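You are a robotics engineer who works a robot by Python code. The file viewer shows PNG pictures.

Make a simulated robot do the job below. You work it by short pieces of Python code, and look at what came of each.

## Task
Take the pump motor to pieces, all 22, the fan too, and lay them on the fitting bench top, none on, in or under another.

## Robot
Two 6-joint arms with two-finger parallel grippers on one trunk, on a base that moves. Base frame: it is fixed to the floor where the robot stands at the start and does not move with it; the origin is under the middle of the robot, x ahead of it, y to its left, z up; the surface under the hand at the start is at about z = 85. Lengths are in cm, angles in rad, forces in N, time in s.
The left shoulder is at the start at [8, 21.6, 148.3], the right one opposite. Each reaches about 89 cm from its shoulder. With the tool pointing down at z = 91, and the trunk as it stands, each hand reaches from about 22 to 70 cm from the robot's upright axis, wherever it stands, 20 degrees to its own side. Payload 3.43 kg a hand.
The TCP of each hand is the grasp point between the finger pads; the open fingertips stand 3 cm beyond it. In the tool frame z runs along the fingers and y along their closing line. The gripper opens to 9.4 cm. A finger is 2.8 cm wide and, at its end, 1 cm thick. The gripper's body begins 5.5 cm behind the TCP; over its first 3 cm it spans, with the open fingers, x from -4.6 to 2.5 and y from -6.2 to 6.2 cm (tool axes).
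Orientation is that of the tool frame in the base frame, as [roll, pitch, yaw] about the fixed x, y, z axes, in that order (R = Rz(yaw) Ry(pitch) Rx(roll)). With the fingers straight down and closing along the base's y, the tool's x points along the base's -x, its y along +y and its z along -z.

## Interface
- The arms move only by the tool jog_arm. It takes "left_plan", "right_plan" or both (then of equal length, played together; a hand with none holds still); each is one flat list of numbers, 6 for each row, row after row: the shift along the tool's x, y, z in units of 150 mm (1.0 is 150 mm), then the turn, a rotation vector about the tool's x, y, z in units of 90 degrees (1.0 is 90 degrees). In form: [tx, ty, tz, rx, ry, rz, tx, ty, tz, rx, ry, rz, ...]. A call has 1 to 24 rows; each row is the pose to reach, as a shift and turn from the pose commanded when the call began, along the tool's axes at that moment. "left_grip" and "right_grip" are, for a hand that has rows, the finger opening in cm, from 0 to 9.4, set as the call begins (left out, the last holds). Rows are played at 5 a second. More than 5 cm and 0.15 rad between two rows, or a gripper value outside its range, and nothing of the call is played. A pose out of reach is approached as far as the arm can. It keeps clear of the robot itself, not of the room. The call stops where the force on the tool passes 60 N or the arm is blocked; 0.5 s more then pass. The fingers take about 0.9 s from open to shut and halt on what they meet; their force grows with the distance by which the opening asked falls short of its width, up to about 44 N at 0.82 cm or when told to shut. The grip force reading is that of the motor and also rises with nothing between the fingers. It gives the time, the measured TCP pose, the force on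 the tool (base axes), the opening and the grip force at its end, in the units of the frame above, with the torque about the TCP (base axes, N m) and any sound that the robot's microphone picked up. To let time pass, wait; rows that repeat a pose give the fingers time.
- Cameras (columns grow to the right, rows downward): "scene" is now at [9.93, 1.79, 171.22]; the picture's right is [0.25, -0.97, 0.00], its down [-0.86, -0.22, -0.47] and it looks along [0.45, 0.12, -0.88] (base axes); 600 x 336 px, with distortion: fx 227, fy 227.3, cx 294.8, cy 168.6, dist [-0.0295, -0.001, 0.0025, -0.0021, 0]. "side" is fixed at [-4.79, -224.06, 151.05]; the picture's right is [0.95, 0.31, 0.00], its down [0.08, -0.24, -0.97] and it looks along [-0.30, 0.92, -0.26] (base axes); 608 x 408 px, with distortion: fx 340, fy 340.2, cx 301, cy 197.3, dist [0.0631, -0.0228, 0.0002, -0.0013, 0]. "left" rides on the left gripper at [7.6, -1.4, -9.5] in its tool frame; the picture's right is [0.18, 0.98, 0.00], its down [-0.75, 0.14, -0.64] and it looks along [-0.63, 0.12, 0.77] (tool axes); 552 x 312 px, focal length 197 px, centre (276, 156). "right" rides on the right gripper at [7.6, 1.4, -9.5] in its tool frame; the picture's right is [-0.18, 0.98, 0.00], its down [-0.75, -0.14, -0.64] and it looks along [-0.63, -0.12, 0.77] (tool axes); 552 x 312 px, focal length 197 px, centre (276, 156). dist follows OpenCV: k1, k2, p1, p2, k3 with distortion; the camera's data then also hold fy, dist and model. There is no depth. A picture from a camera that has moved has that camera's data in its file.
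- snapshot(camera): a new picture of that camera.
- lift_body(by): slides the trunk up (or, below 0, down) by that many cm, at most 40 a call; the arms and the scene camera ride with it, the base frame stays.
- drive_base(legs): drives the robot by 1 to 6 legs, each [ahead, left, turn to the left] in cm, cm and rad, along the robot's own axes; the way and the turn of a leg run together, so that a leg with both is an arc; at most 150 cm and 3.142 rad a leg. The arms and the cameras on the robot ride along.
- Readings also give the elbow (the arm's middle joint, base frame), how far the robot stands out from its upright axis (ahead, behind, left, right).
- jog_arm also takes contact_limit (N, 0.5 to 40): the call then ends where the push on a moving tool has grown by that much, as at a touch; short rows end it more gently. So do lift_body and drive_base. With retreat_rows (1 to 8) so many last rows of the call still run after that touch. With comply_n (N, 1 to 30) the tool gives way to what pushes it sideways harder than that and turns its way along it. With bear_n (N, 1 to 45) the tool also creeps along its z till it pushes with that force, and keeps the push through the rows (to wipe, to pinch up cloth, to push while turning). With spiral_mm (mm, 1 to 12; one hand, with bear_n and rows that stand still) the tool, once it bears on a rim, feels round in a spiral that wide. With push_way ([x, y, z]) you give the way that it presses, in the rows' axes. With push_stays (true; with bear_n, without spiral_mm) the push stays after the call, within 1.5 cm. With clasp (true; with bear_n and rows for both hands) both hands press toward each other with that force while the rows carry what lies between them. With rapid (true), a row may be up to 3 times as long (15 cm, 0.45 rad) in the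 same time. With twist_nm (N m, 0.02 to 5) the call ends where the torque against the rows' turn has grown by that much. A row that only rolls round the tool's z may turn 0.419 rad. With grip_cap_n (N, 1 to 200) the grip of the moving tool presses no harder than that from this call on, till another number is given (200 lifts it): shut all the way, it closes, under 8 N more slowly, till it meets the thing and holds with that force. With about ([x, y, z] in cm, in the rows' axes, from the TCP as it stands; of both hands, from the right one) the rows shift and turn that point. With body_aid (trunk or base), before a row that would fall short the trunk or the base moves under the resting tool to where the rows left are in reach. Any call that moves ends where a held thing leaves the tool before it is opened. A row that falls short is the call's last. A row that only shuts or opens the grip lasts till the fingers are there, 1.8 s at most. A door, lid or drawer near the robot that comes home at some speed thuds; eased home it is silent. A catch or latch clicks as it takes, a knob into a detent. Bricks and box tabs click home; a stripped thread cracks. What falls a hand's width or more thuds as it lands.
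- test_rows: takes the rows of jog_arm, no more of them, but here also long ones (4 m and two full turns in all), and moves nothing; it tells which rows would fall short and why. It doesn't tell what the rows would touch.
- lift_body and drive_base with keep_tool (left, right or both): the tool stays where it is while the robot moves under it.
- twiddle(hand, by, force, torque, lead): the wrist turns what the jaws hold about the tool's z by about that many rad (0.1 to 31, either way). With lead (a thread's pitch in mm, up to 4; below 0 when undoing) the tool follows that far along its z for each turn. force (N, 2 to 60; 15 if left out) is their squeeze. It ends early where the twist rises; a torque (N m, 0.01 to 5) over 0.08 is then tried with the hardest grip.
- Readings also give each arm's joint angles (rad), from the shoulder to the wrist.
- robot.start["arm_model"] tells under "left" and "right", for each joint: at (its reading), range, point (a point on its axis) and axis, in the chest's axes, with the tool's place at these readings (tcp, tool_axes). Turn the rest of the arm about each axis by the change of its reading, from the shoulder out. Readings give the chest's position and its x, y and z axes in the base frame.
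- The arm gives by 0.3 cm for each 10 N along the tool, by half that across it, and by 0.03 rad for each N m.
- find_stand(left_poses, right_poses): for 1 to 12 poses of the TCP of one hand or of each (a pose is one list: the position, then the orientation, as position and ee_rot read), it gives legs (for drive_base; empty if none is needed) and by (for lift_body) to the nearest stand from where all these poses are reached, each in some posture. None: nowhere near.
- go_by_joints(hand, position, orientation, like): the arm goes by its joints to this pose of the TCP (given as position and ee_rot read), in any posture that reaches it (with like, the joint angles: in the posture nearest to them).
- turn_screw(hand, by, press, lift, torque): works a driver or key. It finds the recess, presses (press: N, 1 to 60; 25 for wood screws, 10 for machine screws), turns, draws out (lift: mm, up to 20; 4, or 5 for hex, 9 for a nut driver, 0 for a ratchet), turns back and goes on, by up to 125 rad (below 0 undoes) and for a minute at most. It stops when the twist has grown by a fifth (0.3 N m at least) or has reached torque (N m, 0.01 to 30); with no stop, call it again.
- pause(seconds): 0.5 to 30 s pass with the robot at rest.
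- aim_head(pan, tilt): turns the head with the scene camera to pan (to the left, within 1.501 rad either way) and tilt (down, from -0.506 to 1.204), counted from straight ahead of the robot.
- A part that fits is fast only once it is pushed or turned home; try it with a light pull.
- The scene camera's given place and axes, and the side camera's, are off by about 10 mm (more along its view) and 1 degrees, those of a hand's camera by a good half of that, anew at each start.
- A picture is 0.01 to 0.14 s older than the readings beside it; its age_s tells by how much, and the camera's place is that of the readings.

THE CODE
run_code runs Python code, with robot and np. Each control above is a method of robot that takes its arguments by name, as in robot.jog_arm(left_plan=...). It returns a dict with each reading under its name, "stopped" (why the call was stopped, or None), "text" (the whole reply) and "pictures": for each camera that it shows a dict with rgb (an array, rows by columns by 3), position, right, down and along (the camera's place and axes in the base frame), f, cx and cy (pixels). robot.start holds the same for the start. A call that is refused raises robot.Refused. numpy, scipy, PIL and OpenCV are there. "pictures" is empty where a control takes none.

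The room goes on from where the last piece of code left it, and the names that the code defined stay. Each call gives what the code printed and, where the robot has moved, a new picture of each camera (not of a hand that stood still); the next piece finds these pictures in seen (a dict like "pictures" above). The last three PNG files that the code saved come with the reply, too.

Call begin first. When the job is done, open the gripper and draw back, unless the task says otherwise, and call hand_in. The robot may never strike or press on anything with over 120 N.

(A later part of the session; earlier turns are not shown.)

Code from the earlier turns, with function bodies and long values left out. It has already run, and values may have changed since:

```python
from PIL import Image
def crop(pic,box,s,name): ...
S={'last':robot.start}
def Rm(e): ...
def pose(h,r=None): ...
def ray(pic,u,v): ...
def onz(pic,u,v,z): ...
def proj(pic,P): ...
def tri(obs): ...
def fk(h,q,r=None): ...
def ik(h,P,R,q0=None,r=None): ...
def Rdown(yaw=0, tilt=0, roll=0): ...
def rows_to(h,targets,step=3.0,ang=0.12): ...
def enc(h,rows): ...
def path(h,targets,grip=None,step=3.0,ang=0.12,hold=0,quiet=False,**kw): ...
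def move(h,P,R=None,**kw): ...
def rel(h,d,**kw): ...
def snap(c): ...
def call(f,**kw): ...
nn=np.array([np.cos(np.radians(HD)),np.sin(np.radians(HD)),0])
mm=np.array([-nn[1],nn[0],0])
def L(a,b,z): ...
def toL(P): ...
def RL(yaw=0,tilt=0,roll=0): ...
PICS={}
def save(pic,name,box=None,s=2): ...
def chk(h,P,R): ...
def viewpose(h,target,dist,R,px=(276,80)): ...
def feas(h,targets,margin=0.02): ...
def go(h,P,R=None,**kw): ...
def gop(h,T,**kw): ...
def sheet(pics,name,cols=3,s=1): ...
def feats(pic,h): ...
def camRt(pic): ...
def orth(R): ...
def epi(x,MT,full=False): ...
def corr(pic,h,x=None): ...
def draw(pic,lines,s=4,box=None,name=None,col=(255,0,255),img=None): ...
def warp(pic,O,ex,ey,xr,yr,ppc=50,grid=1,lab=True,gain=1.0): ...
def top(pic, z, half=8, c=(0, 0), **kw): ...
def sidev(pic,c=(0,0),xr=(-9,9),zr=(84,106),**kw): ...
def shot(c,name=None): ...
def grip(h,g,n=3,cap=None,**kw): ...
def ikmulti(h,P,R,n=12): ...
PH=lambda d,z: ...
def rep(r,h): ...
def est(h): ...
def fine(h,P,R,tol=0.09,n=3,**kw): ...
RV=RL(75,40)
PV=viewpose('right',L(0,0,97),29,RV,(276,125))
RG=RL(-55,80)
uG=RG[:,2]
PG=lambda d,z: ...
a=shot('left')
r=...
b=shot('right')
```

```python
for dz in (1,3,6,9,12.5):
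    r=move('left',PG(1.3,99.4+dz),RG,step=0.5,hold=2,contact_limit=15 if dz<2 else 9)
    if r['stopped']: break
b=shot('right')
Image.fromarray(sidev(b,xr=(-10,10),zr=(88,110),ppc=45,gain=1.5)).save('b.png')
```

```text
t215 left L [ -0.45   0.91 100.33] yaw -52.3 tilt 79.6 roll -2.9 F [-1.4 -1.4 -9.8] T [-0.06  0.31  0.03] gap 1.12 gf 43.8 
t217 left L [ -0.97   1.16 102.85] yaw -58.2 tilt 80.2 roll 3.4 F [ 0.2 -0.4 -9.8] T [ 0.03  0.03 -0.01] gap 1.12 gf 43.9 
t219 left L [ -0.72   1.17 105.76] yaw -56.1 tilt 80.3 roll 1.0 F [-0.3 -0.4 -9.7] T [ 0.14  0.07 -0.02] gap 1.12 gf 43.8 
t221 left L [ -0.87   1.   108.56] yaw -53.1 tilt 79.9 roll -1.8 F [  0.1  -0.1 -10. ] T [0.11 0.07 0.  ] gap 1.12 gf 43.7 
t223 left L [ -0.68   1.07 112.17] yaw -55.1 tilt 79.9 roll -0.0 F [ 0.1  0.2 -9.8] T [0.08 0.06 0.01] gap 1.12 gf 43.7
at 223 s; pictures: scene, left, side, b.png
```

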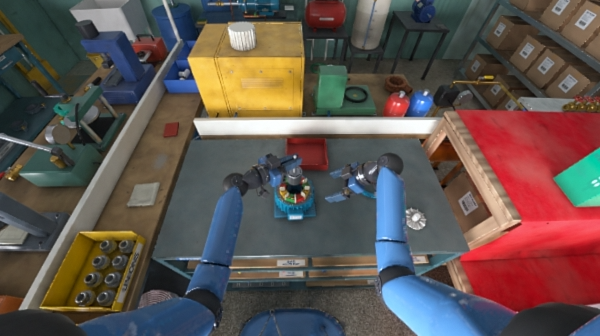

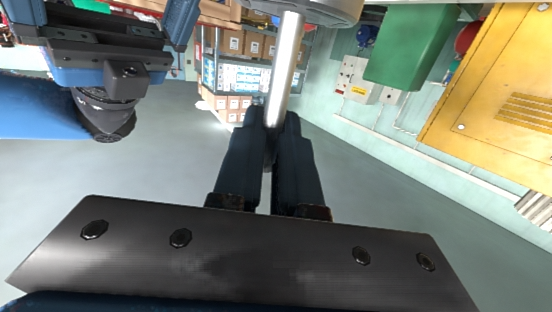

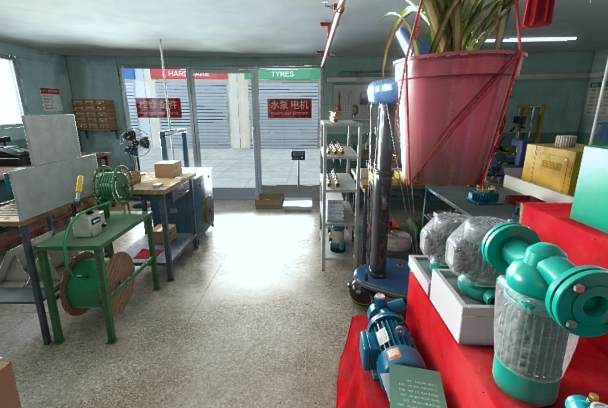

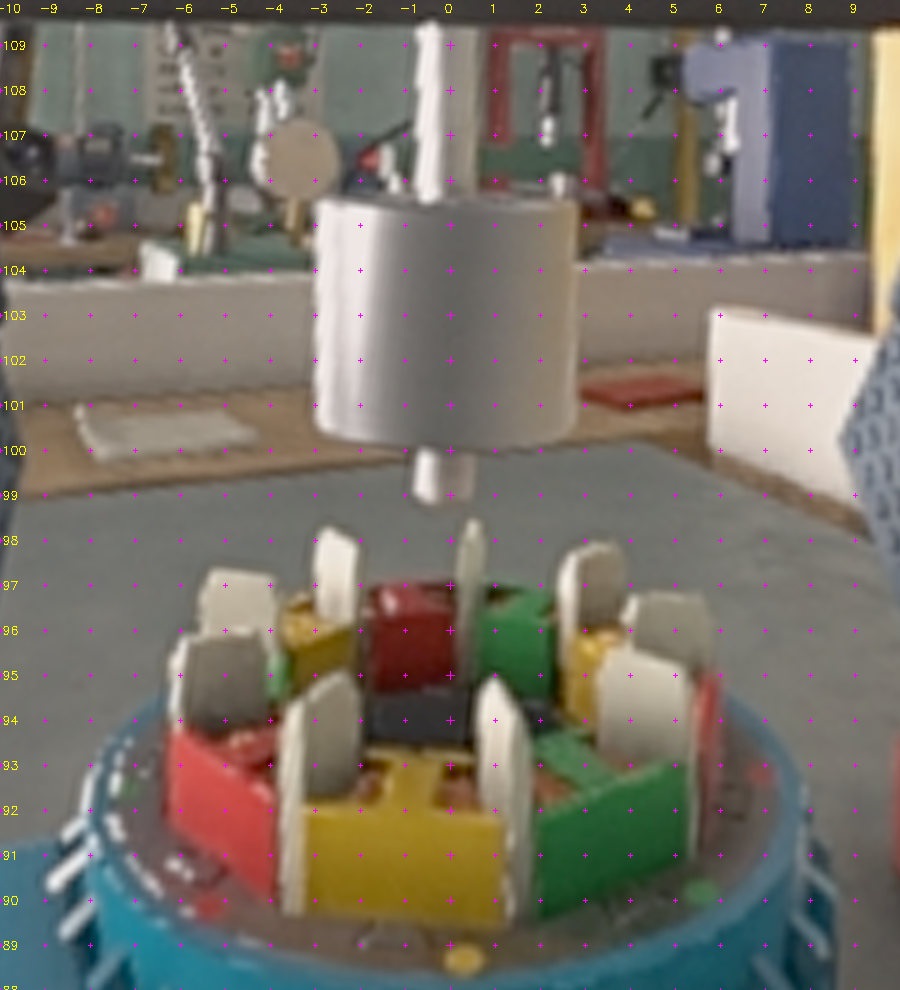

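```python
YR=-30; fw=np.cos(np.radians(YR))*nn+np.sin(np.radians(YR))*mm; up=np.array([0,0,1.])
Gf=L(6,33,0); Eh=Gf-11.4*fw
def rotorpose(th,cl=0.4):
    t=np.radians(th); dep=max(12.9*np.cos(t)+0.6*np.sin(t),11.4*np.cos(t)+2.9*np.sin(t))
    G=Eh+fw*(-2.9*np.cos(t)+11.4*np.sin(t))+up*(85.05+dep+cl); R=RL(YR,80-th)
    return G-1.3*R[:,2],R
gop('right',[(L(0,-20,112),RL(30,30)),(L(8,-18,119),RL(5,25))],quiet=True)
P0,R0=rotorpose(0)
gop('left',[(PG(1.3,114),RG)],step=1.5,quiet=True)
gop('left',[(np.r_[P0[:2],119],R0)],step=1.5,ang=0.06,hold=1)
r=call('lift_body',by=-17); rep(r,'left'); rep(r,'right')
print(feas('left',[rotorpose(t) for t in range(0,91,10)]))
```

```text
t234 left L [ -7.43  40.88 119.1 ] yaw -29.6 tilt 80.0 roll -0.3 F [  0.2  -0.3 -10.7] T [0.05 0.09 0.01] gap 1.12 gf 44.1 
t237 left L [ -7.49  40.93 102.17] yaw -30.0 tilt 80.0 roll 0.2 F [  0.1   0.5 -10.1] T [0.03 0.1  0.  ] gap 1.12 gf 44.0 
t237 right L [  8.   -17.98 102.1 ] yaw 4.9 tilt 25.0 roll -0.0 F [ 0.3 -0.1 -1.2] T [-0.   -0.01  0.01] gap 9.37 gf 0.0 
True
at 237 s; pictures: scene, right, left, side
```

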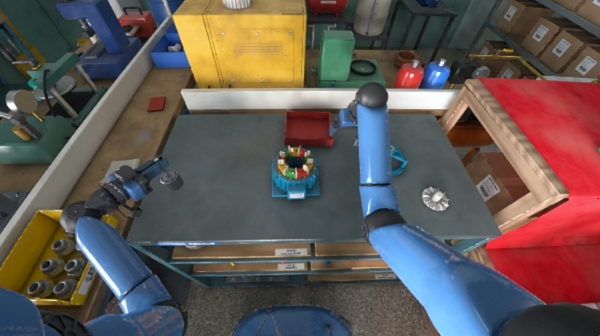

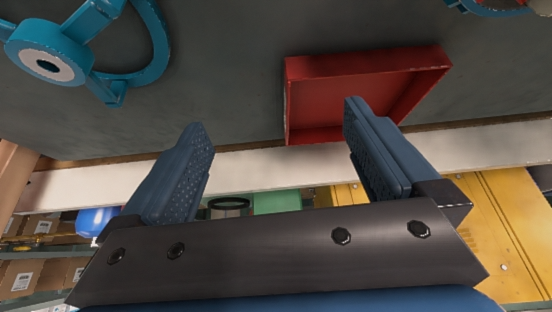

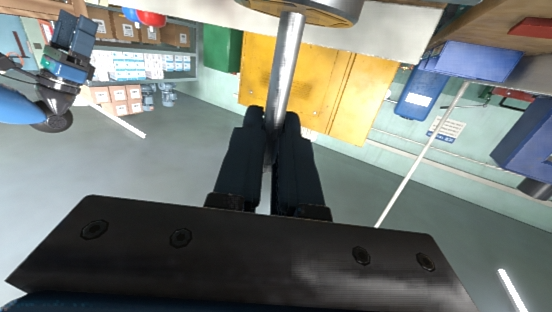

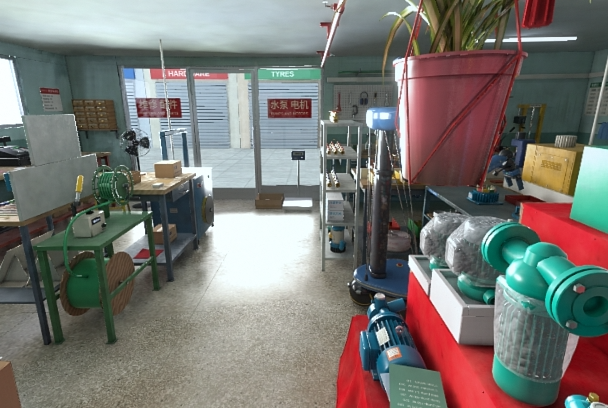

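```python
print(toL(S['last']['left_elbow']))
r=go('left',*rotorpose(0),step=0.5,hold=1,contact_limit=5)
ims=[]
if not r['stopped']:
    for t0,t1 in [(0,20),(20,40),(40,60)]:
        r=gop('left',[rotorpose(t) for t in np.arange(t0+4,t1+1,4)],hold=2,step=1.5,ang=0.08)
        ims.append(shot('left'))
        if r['stopped'] or r['left_mean force'][2]>-2: break
    sheet(ims,'a.png',2)
```

```text
[-46.37  28.66  97.83]
t239 left L [-7.54 40.82 98.58] yaw -29.5 tilt 80.0 roll -0.2 F [-0.3 -1.  -9.8] T [ 0.07  0.09 -0.04] gap 1.12 gf 44.1 
t242 left L [-3.82 38.66 98.4 ] yaw -31.2 tilt 60.0 roll 0.7 F [-0.1 -0.1 -9.8] T [-0.1  -0.17  0.02] gap 1.12 gf 43.9 
t243 left L [-0.14 36.6  96.91] yaw -29.7 tilt 40.3 roll -0.3 F [-0.1  0.2 -9.8] T [-0.24 -0.41  0.  ] gap 1.12 gf 43.9 
t245 left L [ 2.97 34.78 95.15] yaw -29.8 tilt 19.8 roll 0.1 F [ 0.4 -0.1 -6.6] T [-0.26 -0.45  0.03] gap 1.12 gf 43.6
at 245 s; pictures: scene, left, side, a.png
```

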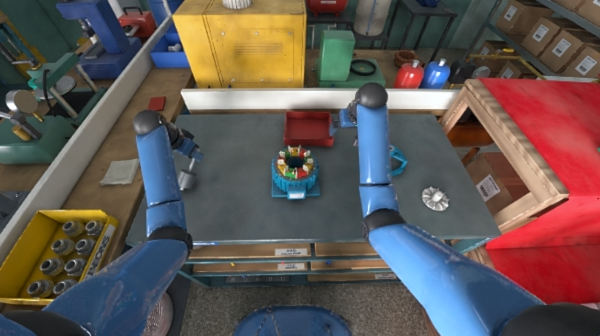

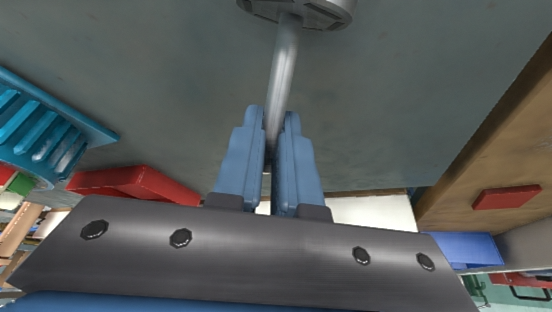

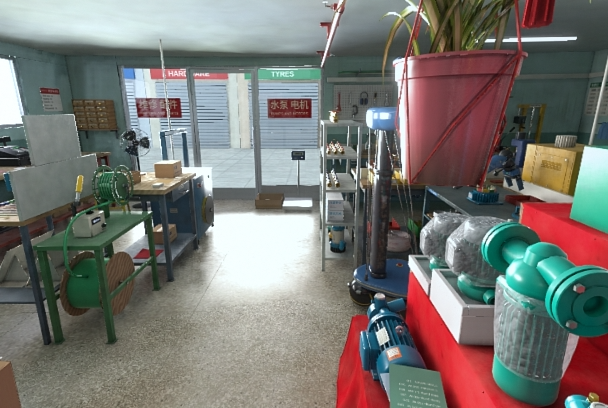

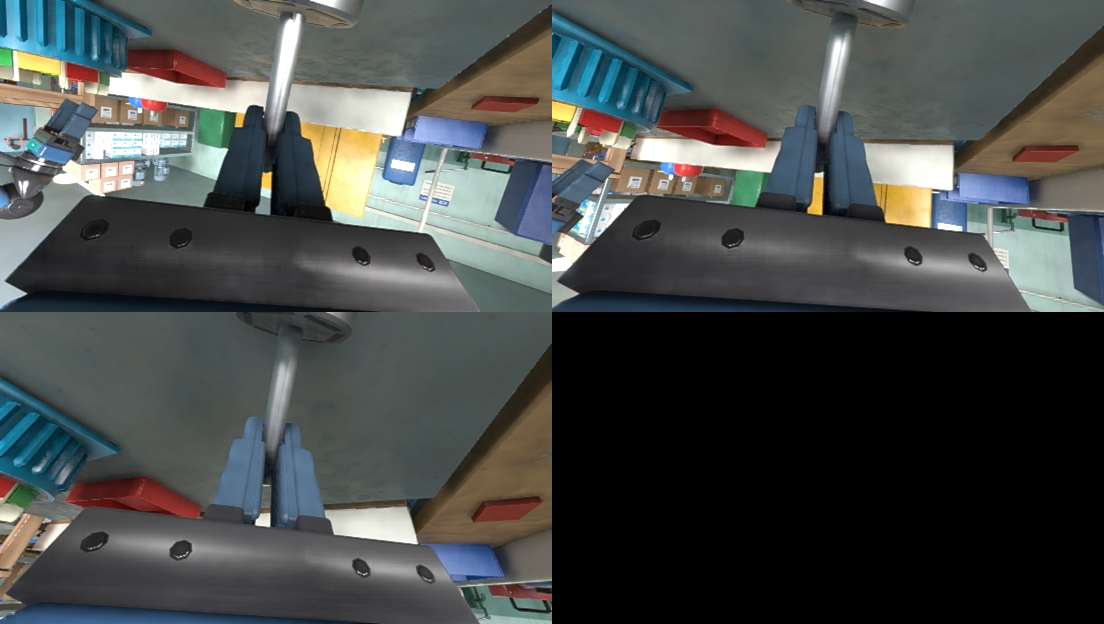

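```python
r=gop('left',[rotorpose(t) for t in np.arange(64,77,4)],hold=2,step=1.5,ang=0.08)
r=gop('left',[rotorpose(t) for t in np.arange(80,89,4)],hold=2,step=1.0,ang=0.08,contact_limit=12)
a=shot('left'); sc=shot('scene'); save(sc,'a.png',(140,120,260,220),8)
P,R=a['tcp']; print(toL(P+1.3*R[:,2]))
```

```text
t246 left L [ 5.18 33.33 92.5 ] yaw -30.6 tilt 2.7 roll 0.2 F [2.3 0.3 1.6] T [ 0.17  0.07 -0.08] gap 1.12 gf 44.0 
t248 left L [ 5.95 32.87 90.14] yaw -29.9 tilt -8.5 roll 0.1 F [ 3.2 -1.   3.4] T [ 0.28  0.37 -0.06] gap 1.12 gf 43.8 
[ 5.82 32.99 88.86]
at 248 s; pictures: scene, left, side, a.png
```

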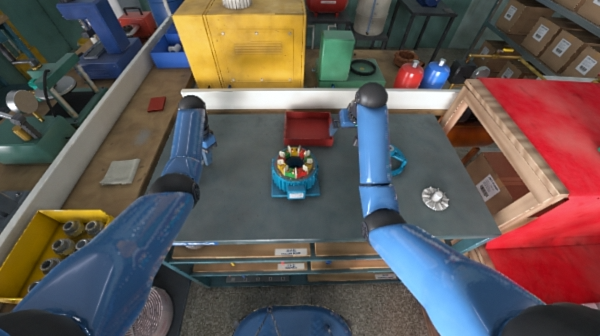

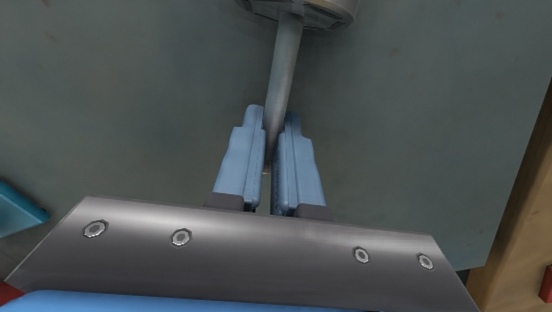

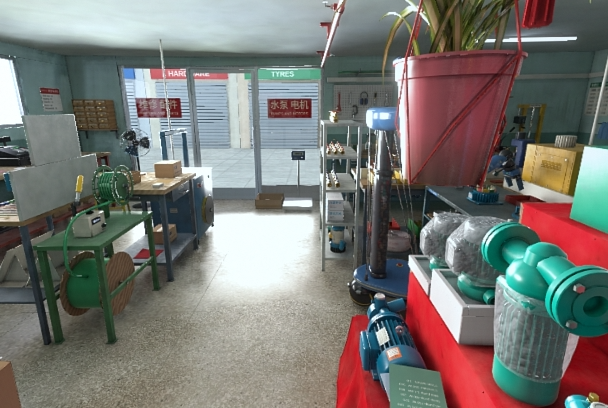

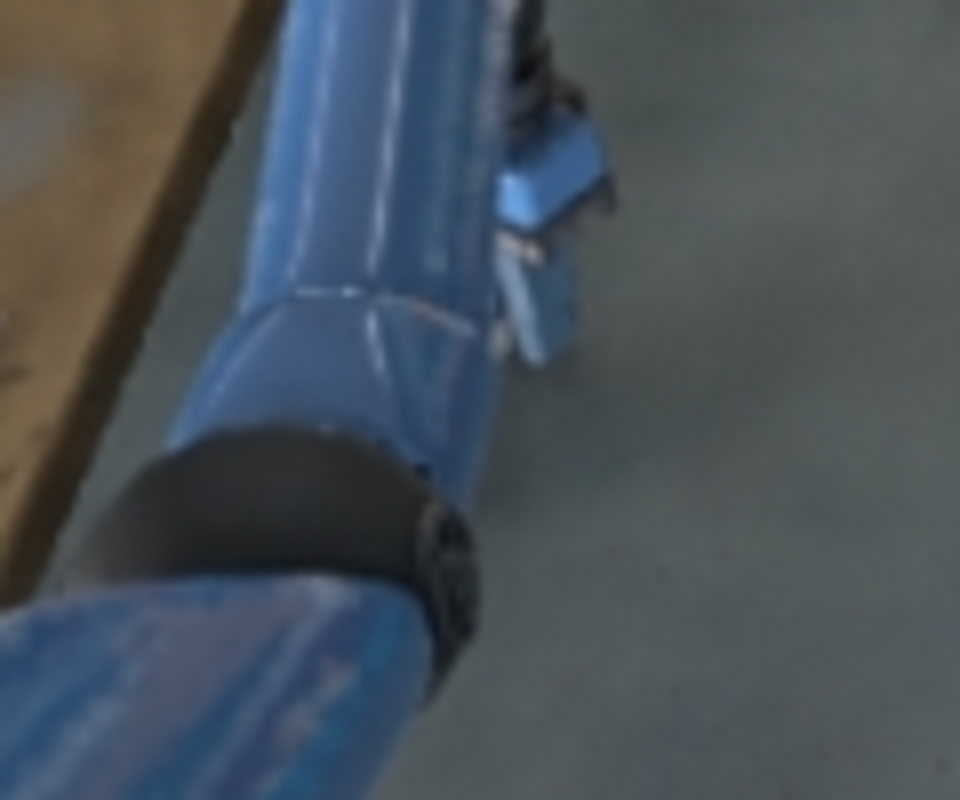

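```python
R=RL(YR,-13); G=L(5.85,33,88.0)
r=go('left',G-1.3*R[:,2],R,step=0.3,hold=3,contact_limit=10)
grip('left',0,n=3,cap=8)
grip('left',1.6,n=4)
a1=shot('left'); r=call('pause',seconds=2); rep(r,'left')
grip('left',3.5,n=4)
a2=shot('left'); r=call('pause',seconds=3); a3=shot('left')
sheet([top(x_,88,8,c=(3,35),ppc=35) for x_ in (a1,a2,a3)],'a.png',3)
```

```text
t249 left L [ 6.14 32.79 89.18] yaw -30.0 tilt -12.7 roll -0.3 F [ 2.6 -2.   2.3] T [ 0.26  0.36 -0.01] gap 1.12 gf 43.2 
t250 left L [ 6.18 32.86 89.08] yaw -29.8 tilt -12.2 roll -0.5 F [ 1.9 -1.8  1.2] T [0.04 0.08 0.15] gap 1.13 gf 9.5 
t252 left L [ 6.18 32.8  89.35] yaw -29.6 tilt -12.8 roll -0.5 F [ 0.1 -0.  -0.4] T [0.02 0.01 0.01] gap 1.53 gf 0.0 
t254 left L [ 6.18 32.81 89.34] yaw -29.6 tilt -12.8 roll -0.5 F [-0.  -0.1  0.1] T [0.01 0.02 0.02] gap 1.53 gf 0.1 
t255 left L [ 6.21 32.81 89.39] yaw -29.7 tilt -12.8 roll -0.5 F [-0.3 -0.1 -0.1] T [0.03 0.   0.  ] gap 3.47 gf 0.2
at 258 s; pictures: scene, left, side, a.png
```

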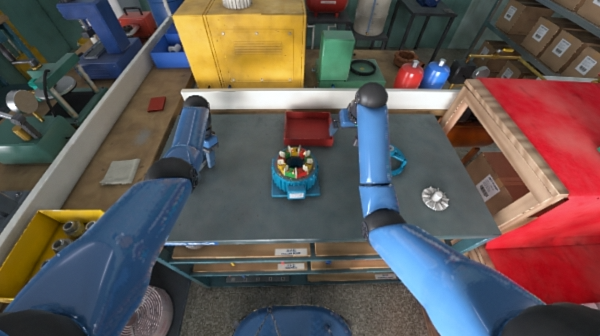

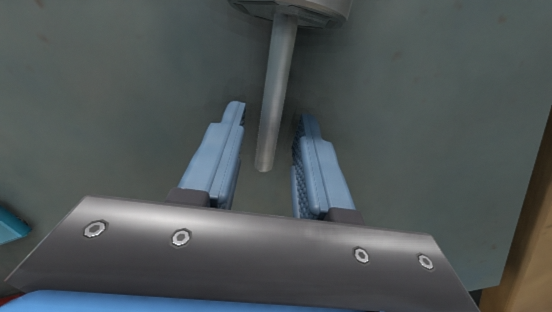

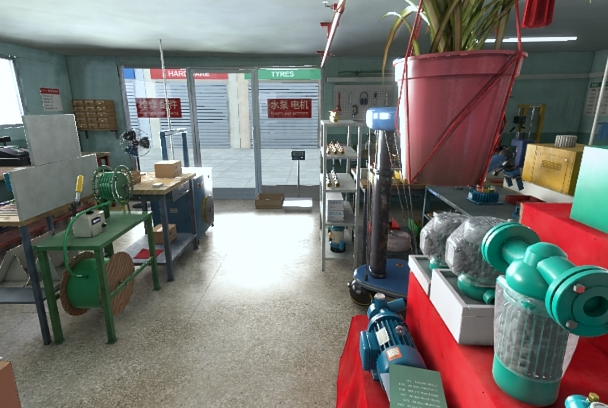

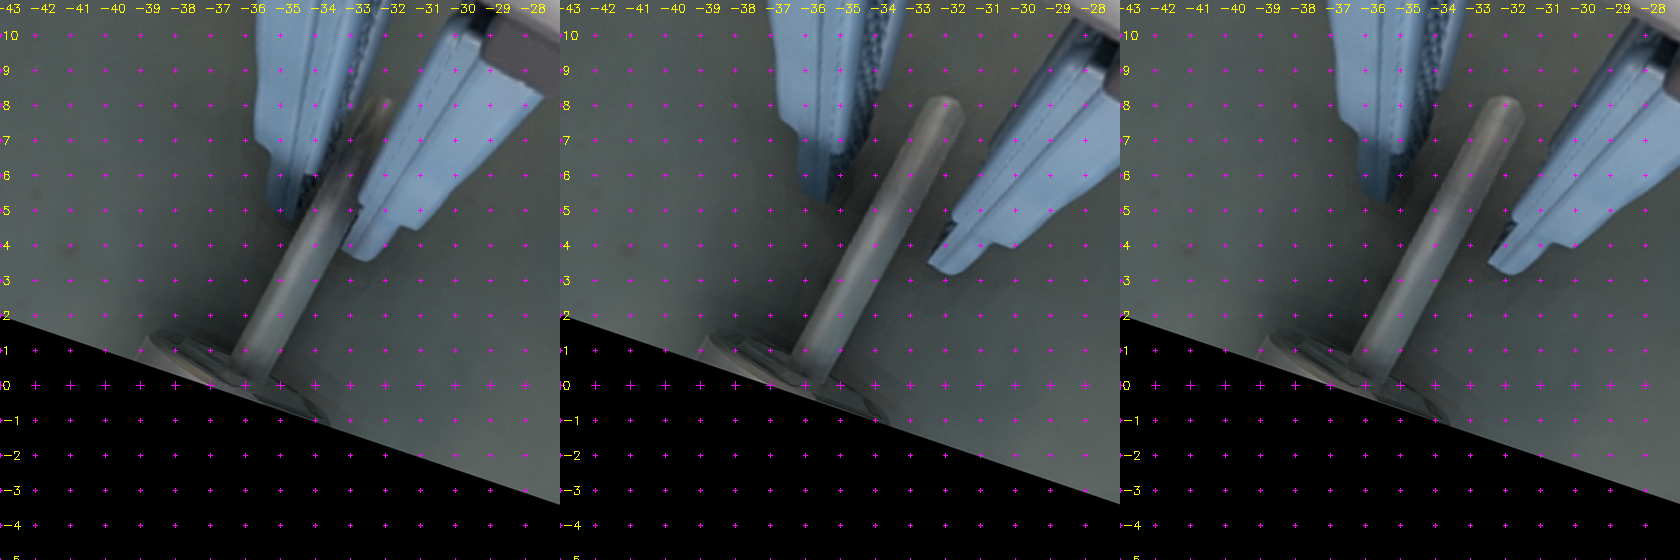

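```python
r=go('left',L(5,32,96),RL(-30,0),step=2,hold=1)
r=call('lift_body',by=13); rep(r,'left'); rep(r,'right'); print(r['trunk travel left (down, up)'])
go('right',L(2,-26,106),RL(5,15),quiet=True)
ST=[]
gop('left',[(L(0,10,106),RL(-30,5))],grip=9.4,quiet=True)
for Pl,e in [((1,1,103),(-70,0,0)),((2,0,102),(-20,0,0)),((1,-1,102),(40,0,0)),((0,0,102),(100,0,0)),((0,0,102),(-130,0,0)),((-4,3,103),(-35,20,0))]:
    if feas('left',[(L(*Pl),RL(*e))]):
        move('left',L(*Pl),RL(*e),quiet=True,hold=2); ST.append(shot('left'))
sheet([top(x_,94.5,8,ppc=35,gain=1.3) for x_ in ST],'a.png',3)
save(ST[-1],'b.png',(170,0,380,180),6)
```

```text
t260 left L [ 4.71 32.11 95.37] yaw -30.4 tilt 1.4 roll 0.2 F [ 0.5  0.5 -0.9] T [-0.   -0.01  0.01] gap 3.47 gf 0.0 
t263 left L [  4.88  32.17 108.29] yaw -30.4 tilt 1.5 roll 0.2 F [-0.  -0.8  0.2] T [-0.04 -0.03 -0.01] gap 3.47 gf 0.0 
t263 right L [  7.94 -18.   114.97] yaw 5.0 tilt 25.1 roll 0.0 F [-0.1 -0.6  0.1] T [-0.02  0.01  0.02] gap 9.37 gf 0.1 
[-79.7, 4.3]
infeasible [ -0.04   0.05 102.07] [-0.38  0.64  0.    1.14  0.01 -1.77  3.  ] 2.58
at 280 s; pictures: scene, right, left, side, a.png, b.png
```

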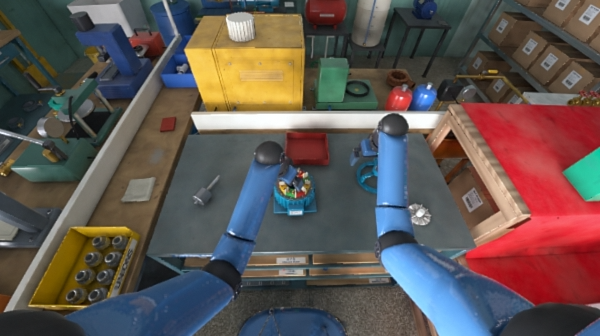

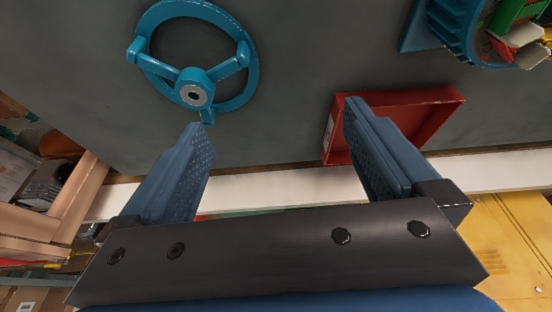

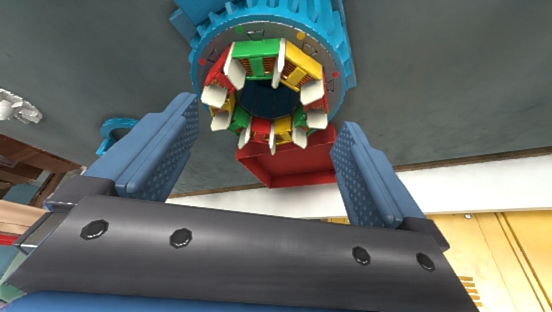

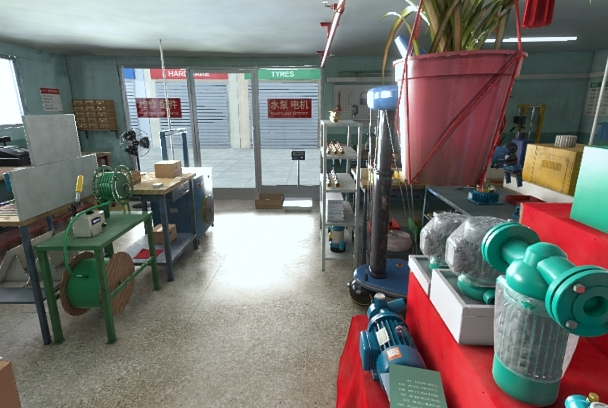

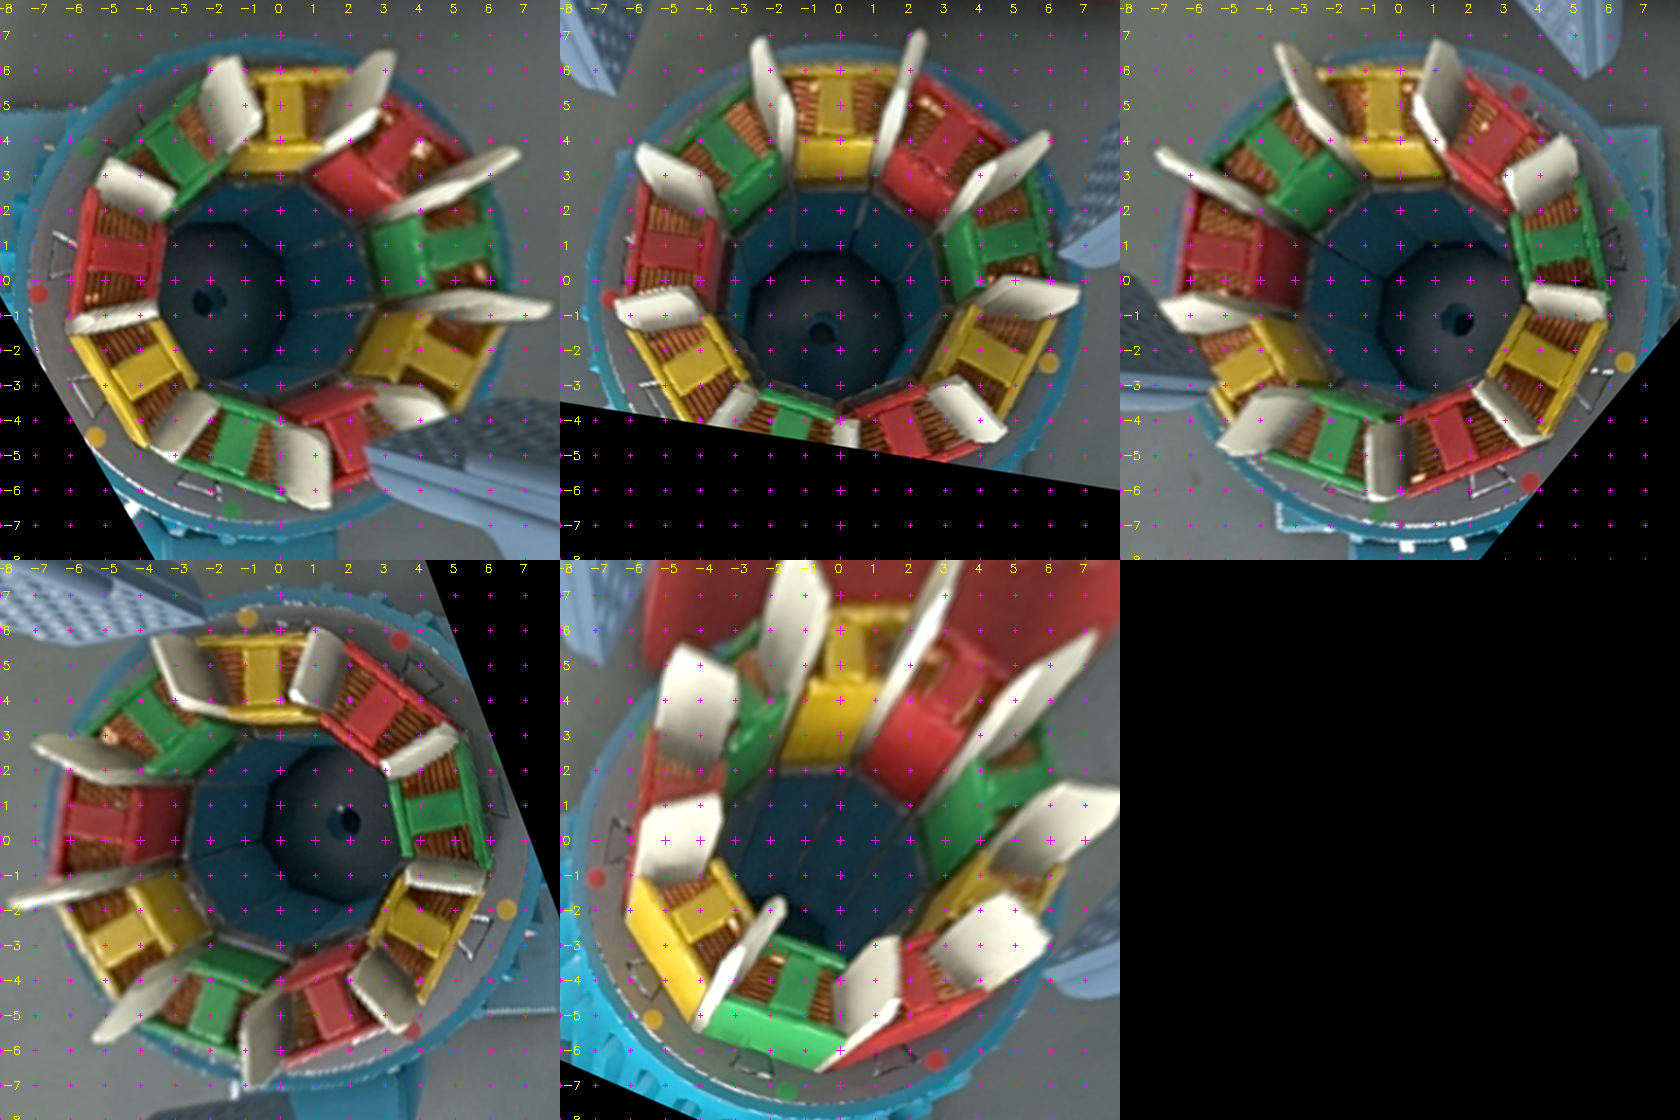

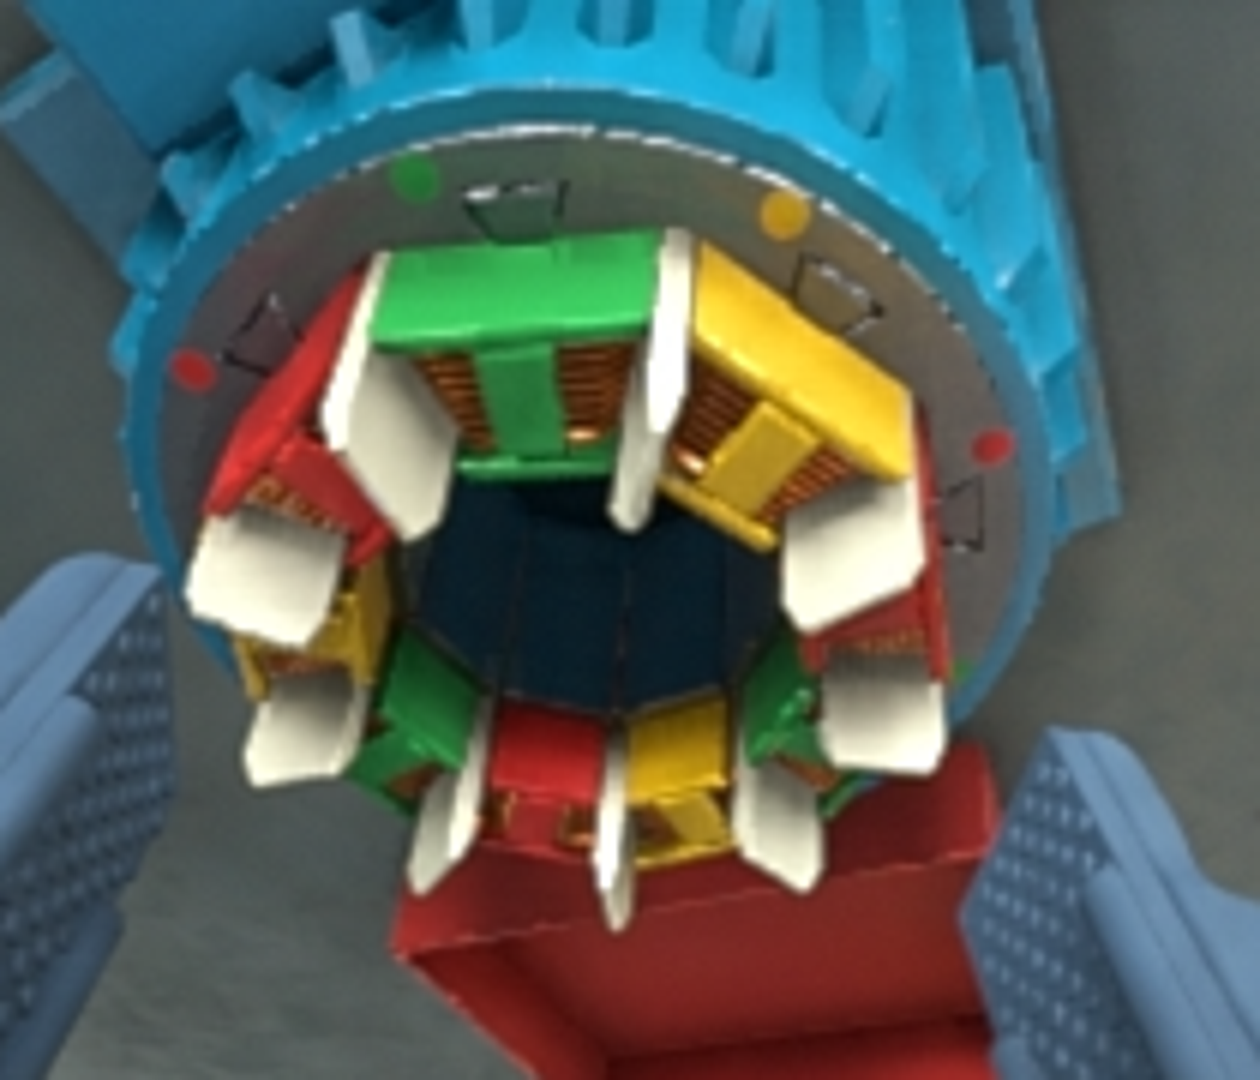

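```python
def pol(r,az,z,t=0):
    a=np.radians(az); return L(r*np.cos(a)-t*np.sin(a),r*np.sin(a)+t*np.cos(a),z)
def model(off=0,zc=94.7,zs=96.6):
    ln=[]
    for k in range(9):
        az=off+40*k
        ln.append([pol(5.9,az,zc,-1.9),pol(5.9,az,zc,1.9)]); ln.append([pol(3.55,az,zc,-1.1),pol(3.55,az,zc,1.1)])
        ln.append([pol(3.7,az+20,zc),pol(3.7,az+20,zs-.7),pol(4.1,az+20,zs),pol(5.7,az+20,zs),pol(6.1,az+20,zs-.7),pol(6.1,az+20,zc)])
    return ln
sheet([draw(ST[i],model(),6,(200,0,350,165)) for i in (0,2,3,4)],'a.png',2)
```

```text
at 280 s; pictures: a.png
```

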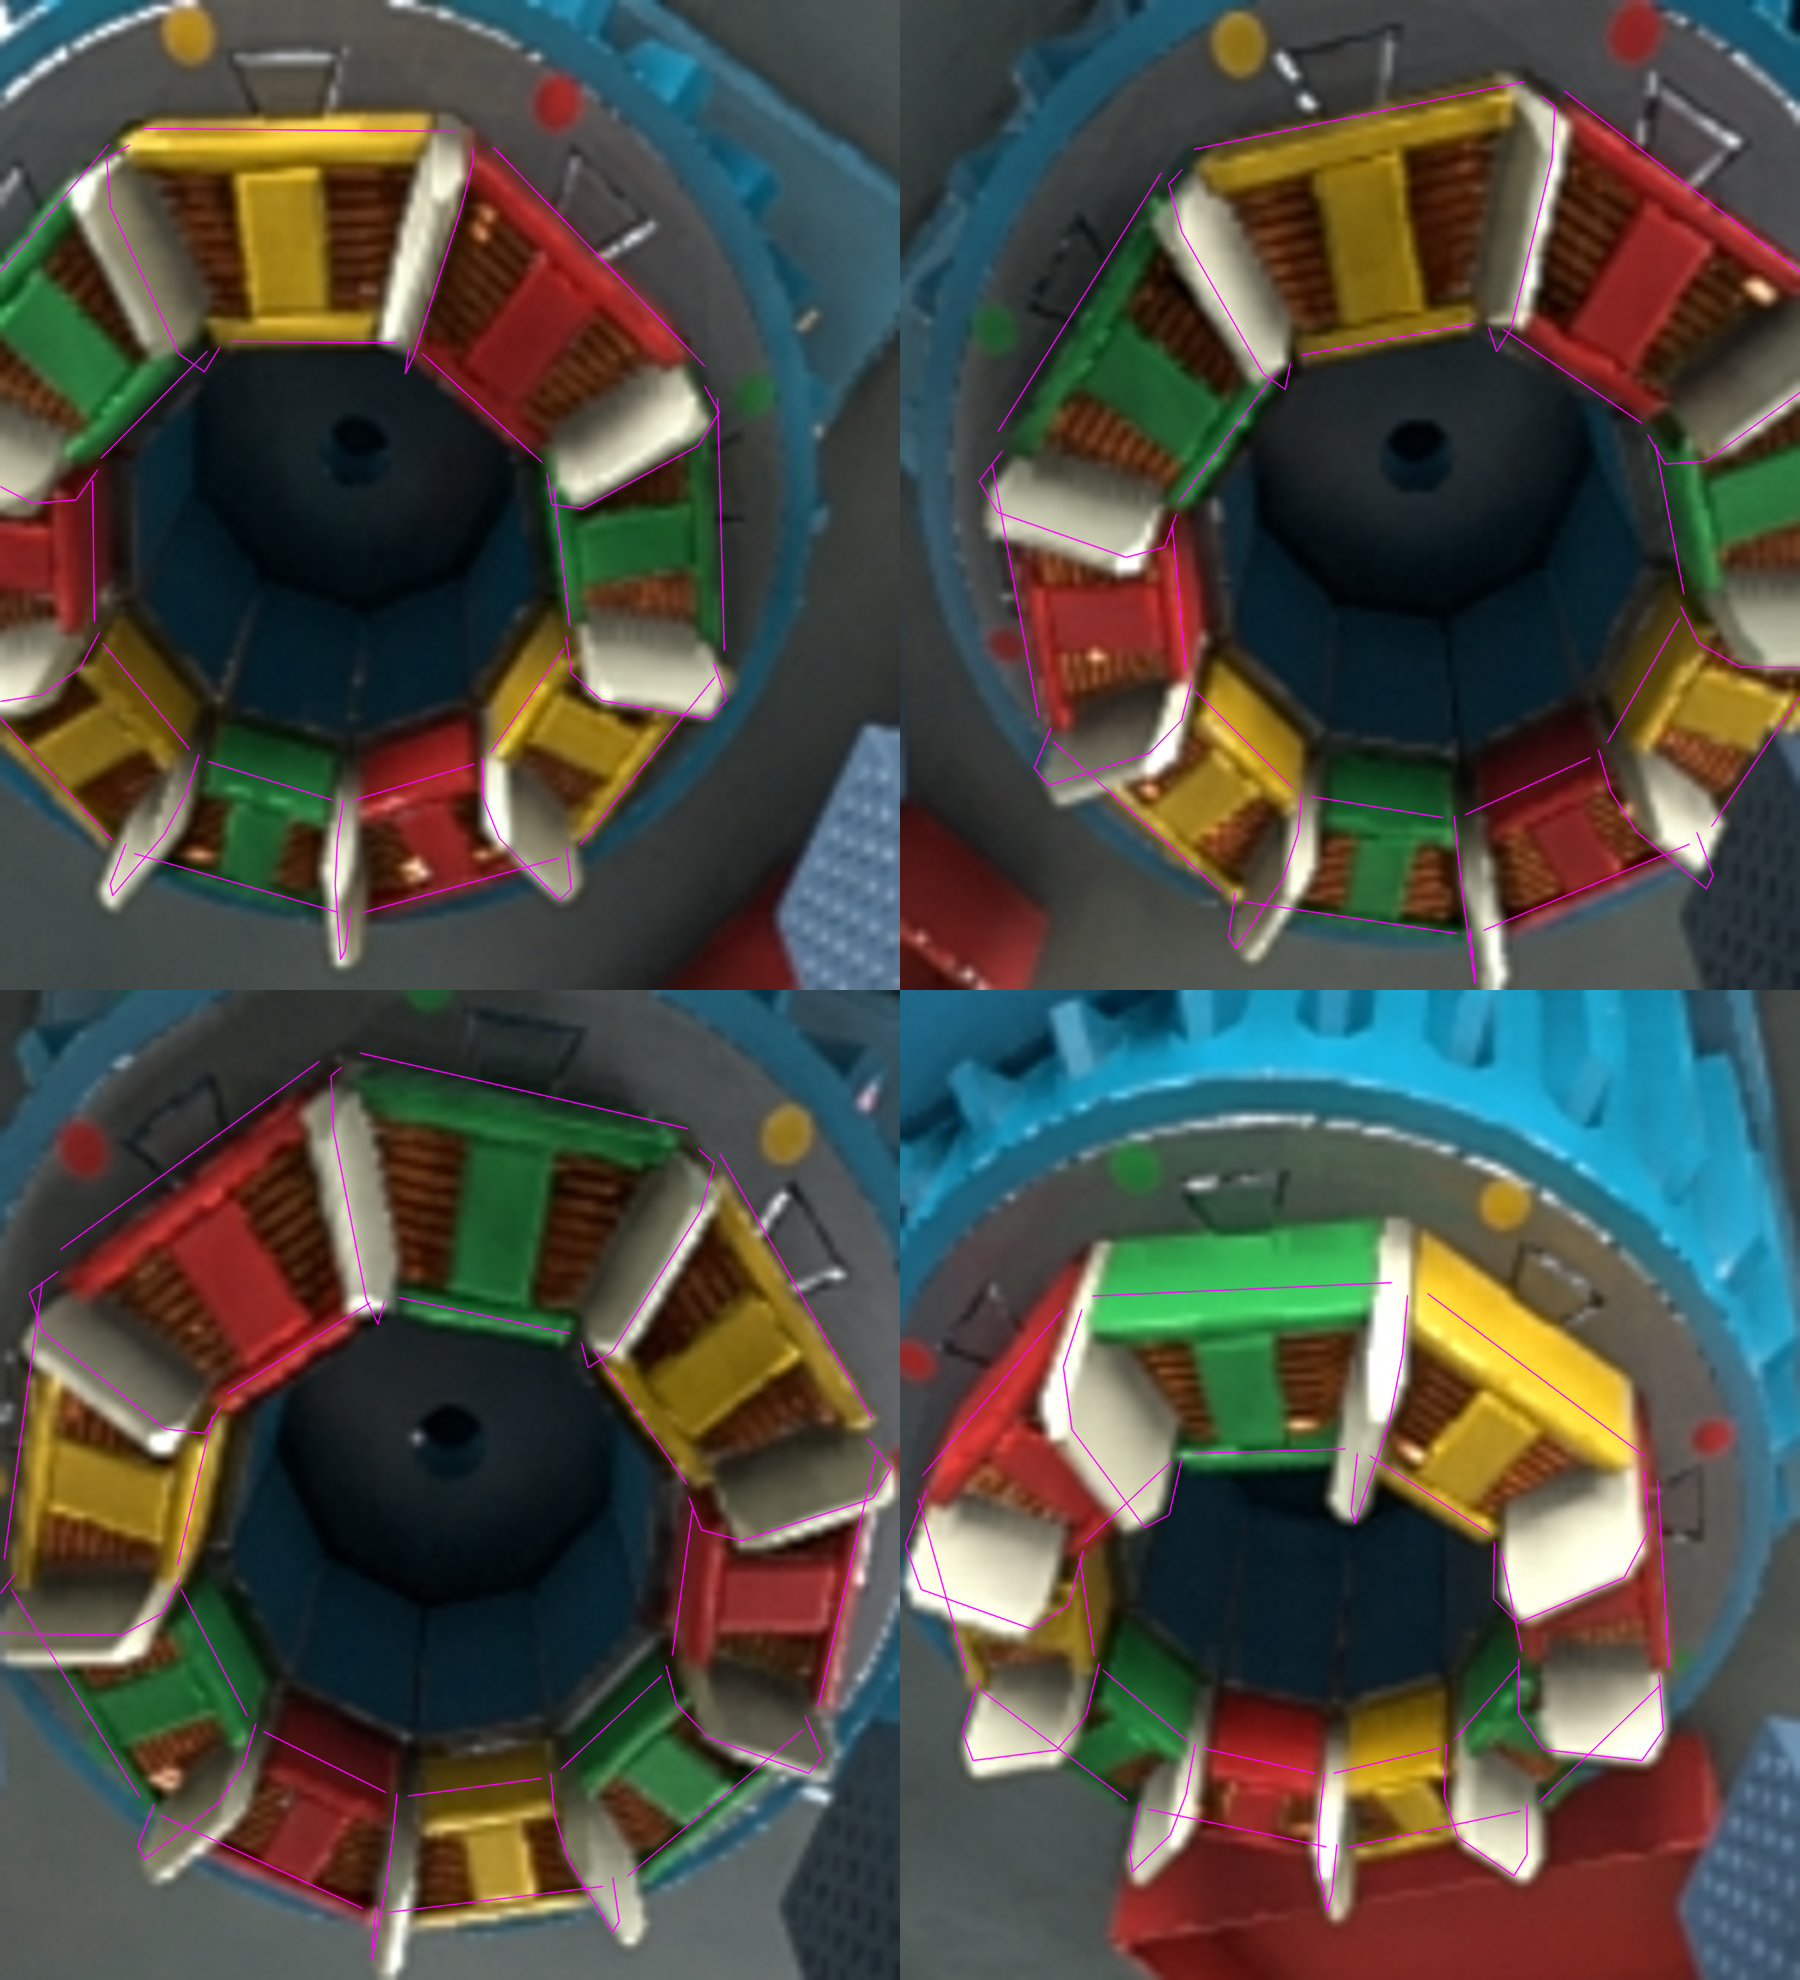

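```python
RV=RL(70,45); PV=viewpose('right',L(0,0,96),30,RV,(276,130)); print(toL(PV))
gop('left',[(L(1,6,103),RL(-30,0))],grip=3.7,quiet=True)
gop('right',[(L(-4,-22,105),RL(40,30)),(PV,RV)],grip=9.4)
def yaw_for(az,h):
    c=-22 if h=='left' else 22
    return (az-90-c+90)%180-90+c
def strip_pose(az,z,h='left',xo=0.3):
    R=RL(yaw_for(az,h),0); return pol(4.92,az,z)-xo*R[:,0],R
az=60
P,R=strip_pose(az,101); go('left',P,R,quiet=True); print(fine('left',P,R))
P,R=strip_pose(az,98.25); r=go('left',P,R,step=0.5,hold=1,contact_limit=3); print(fine('left',P,R,contact_limit=3))
a=shot('left'); b=shot('right')
sheet([draw(a,model(0,95.0,96.8),5,(200,20,360,180)),sidev(b,xr=(-8,8),zr=(90,106),gain=1.5)],'a.png',2)
```

```text
[ -7.21 -15.56 101.41]
t285 right L [ -7.21 -15.62 101.51] yaw 70.0 tilt 45.2 roll -0.0 F [ 0.1 -0.6  0.4] T [-0.02  0.01  0.01] gap 9.37 gf 0.2 
[-0.07  0.06 -0.  ]
t290 left L [ 2.67  4.2  98.14] yaw -30.2 tilt 0.2 roll -0.1 F [-0.6  0.3  0.3] T [-0.   -0.01  0.03] gap 3.65 gf 0.1 
[-0.06  0.05 -0.01]
at 292 s; pictures: scene, right, left, side, a.png
```

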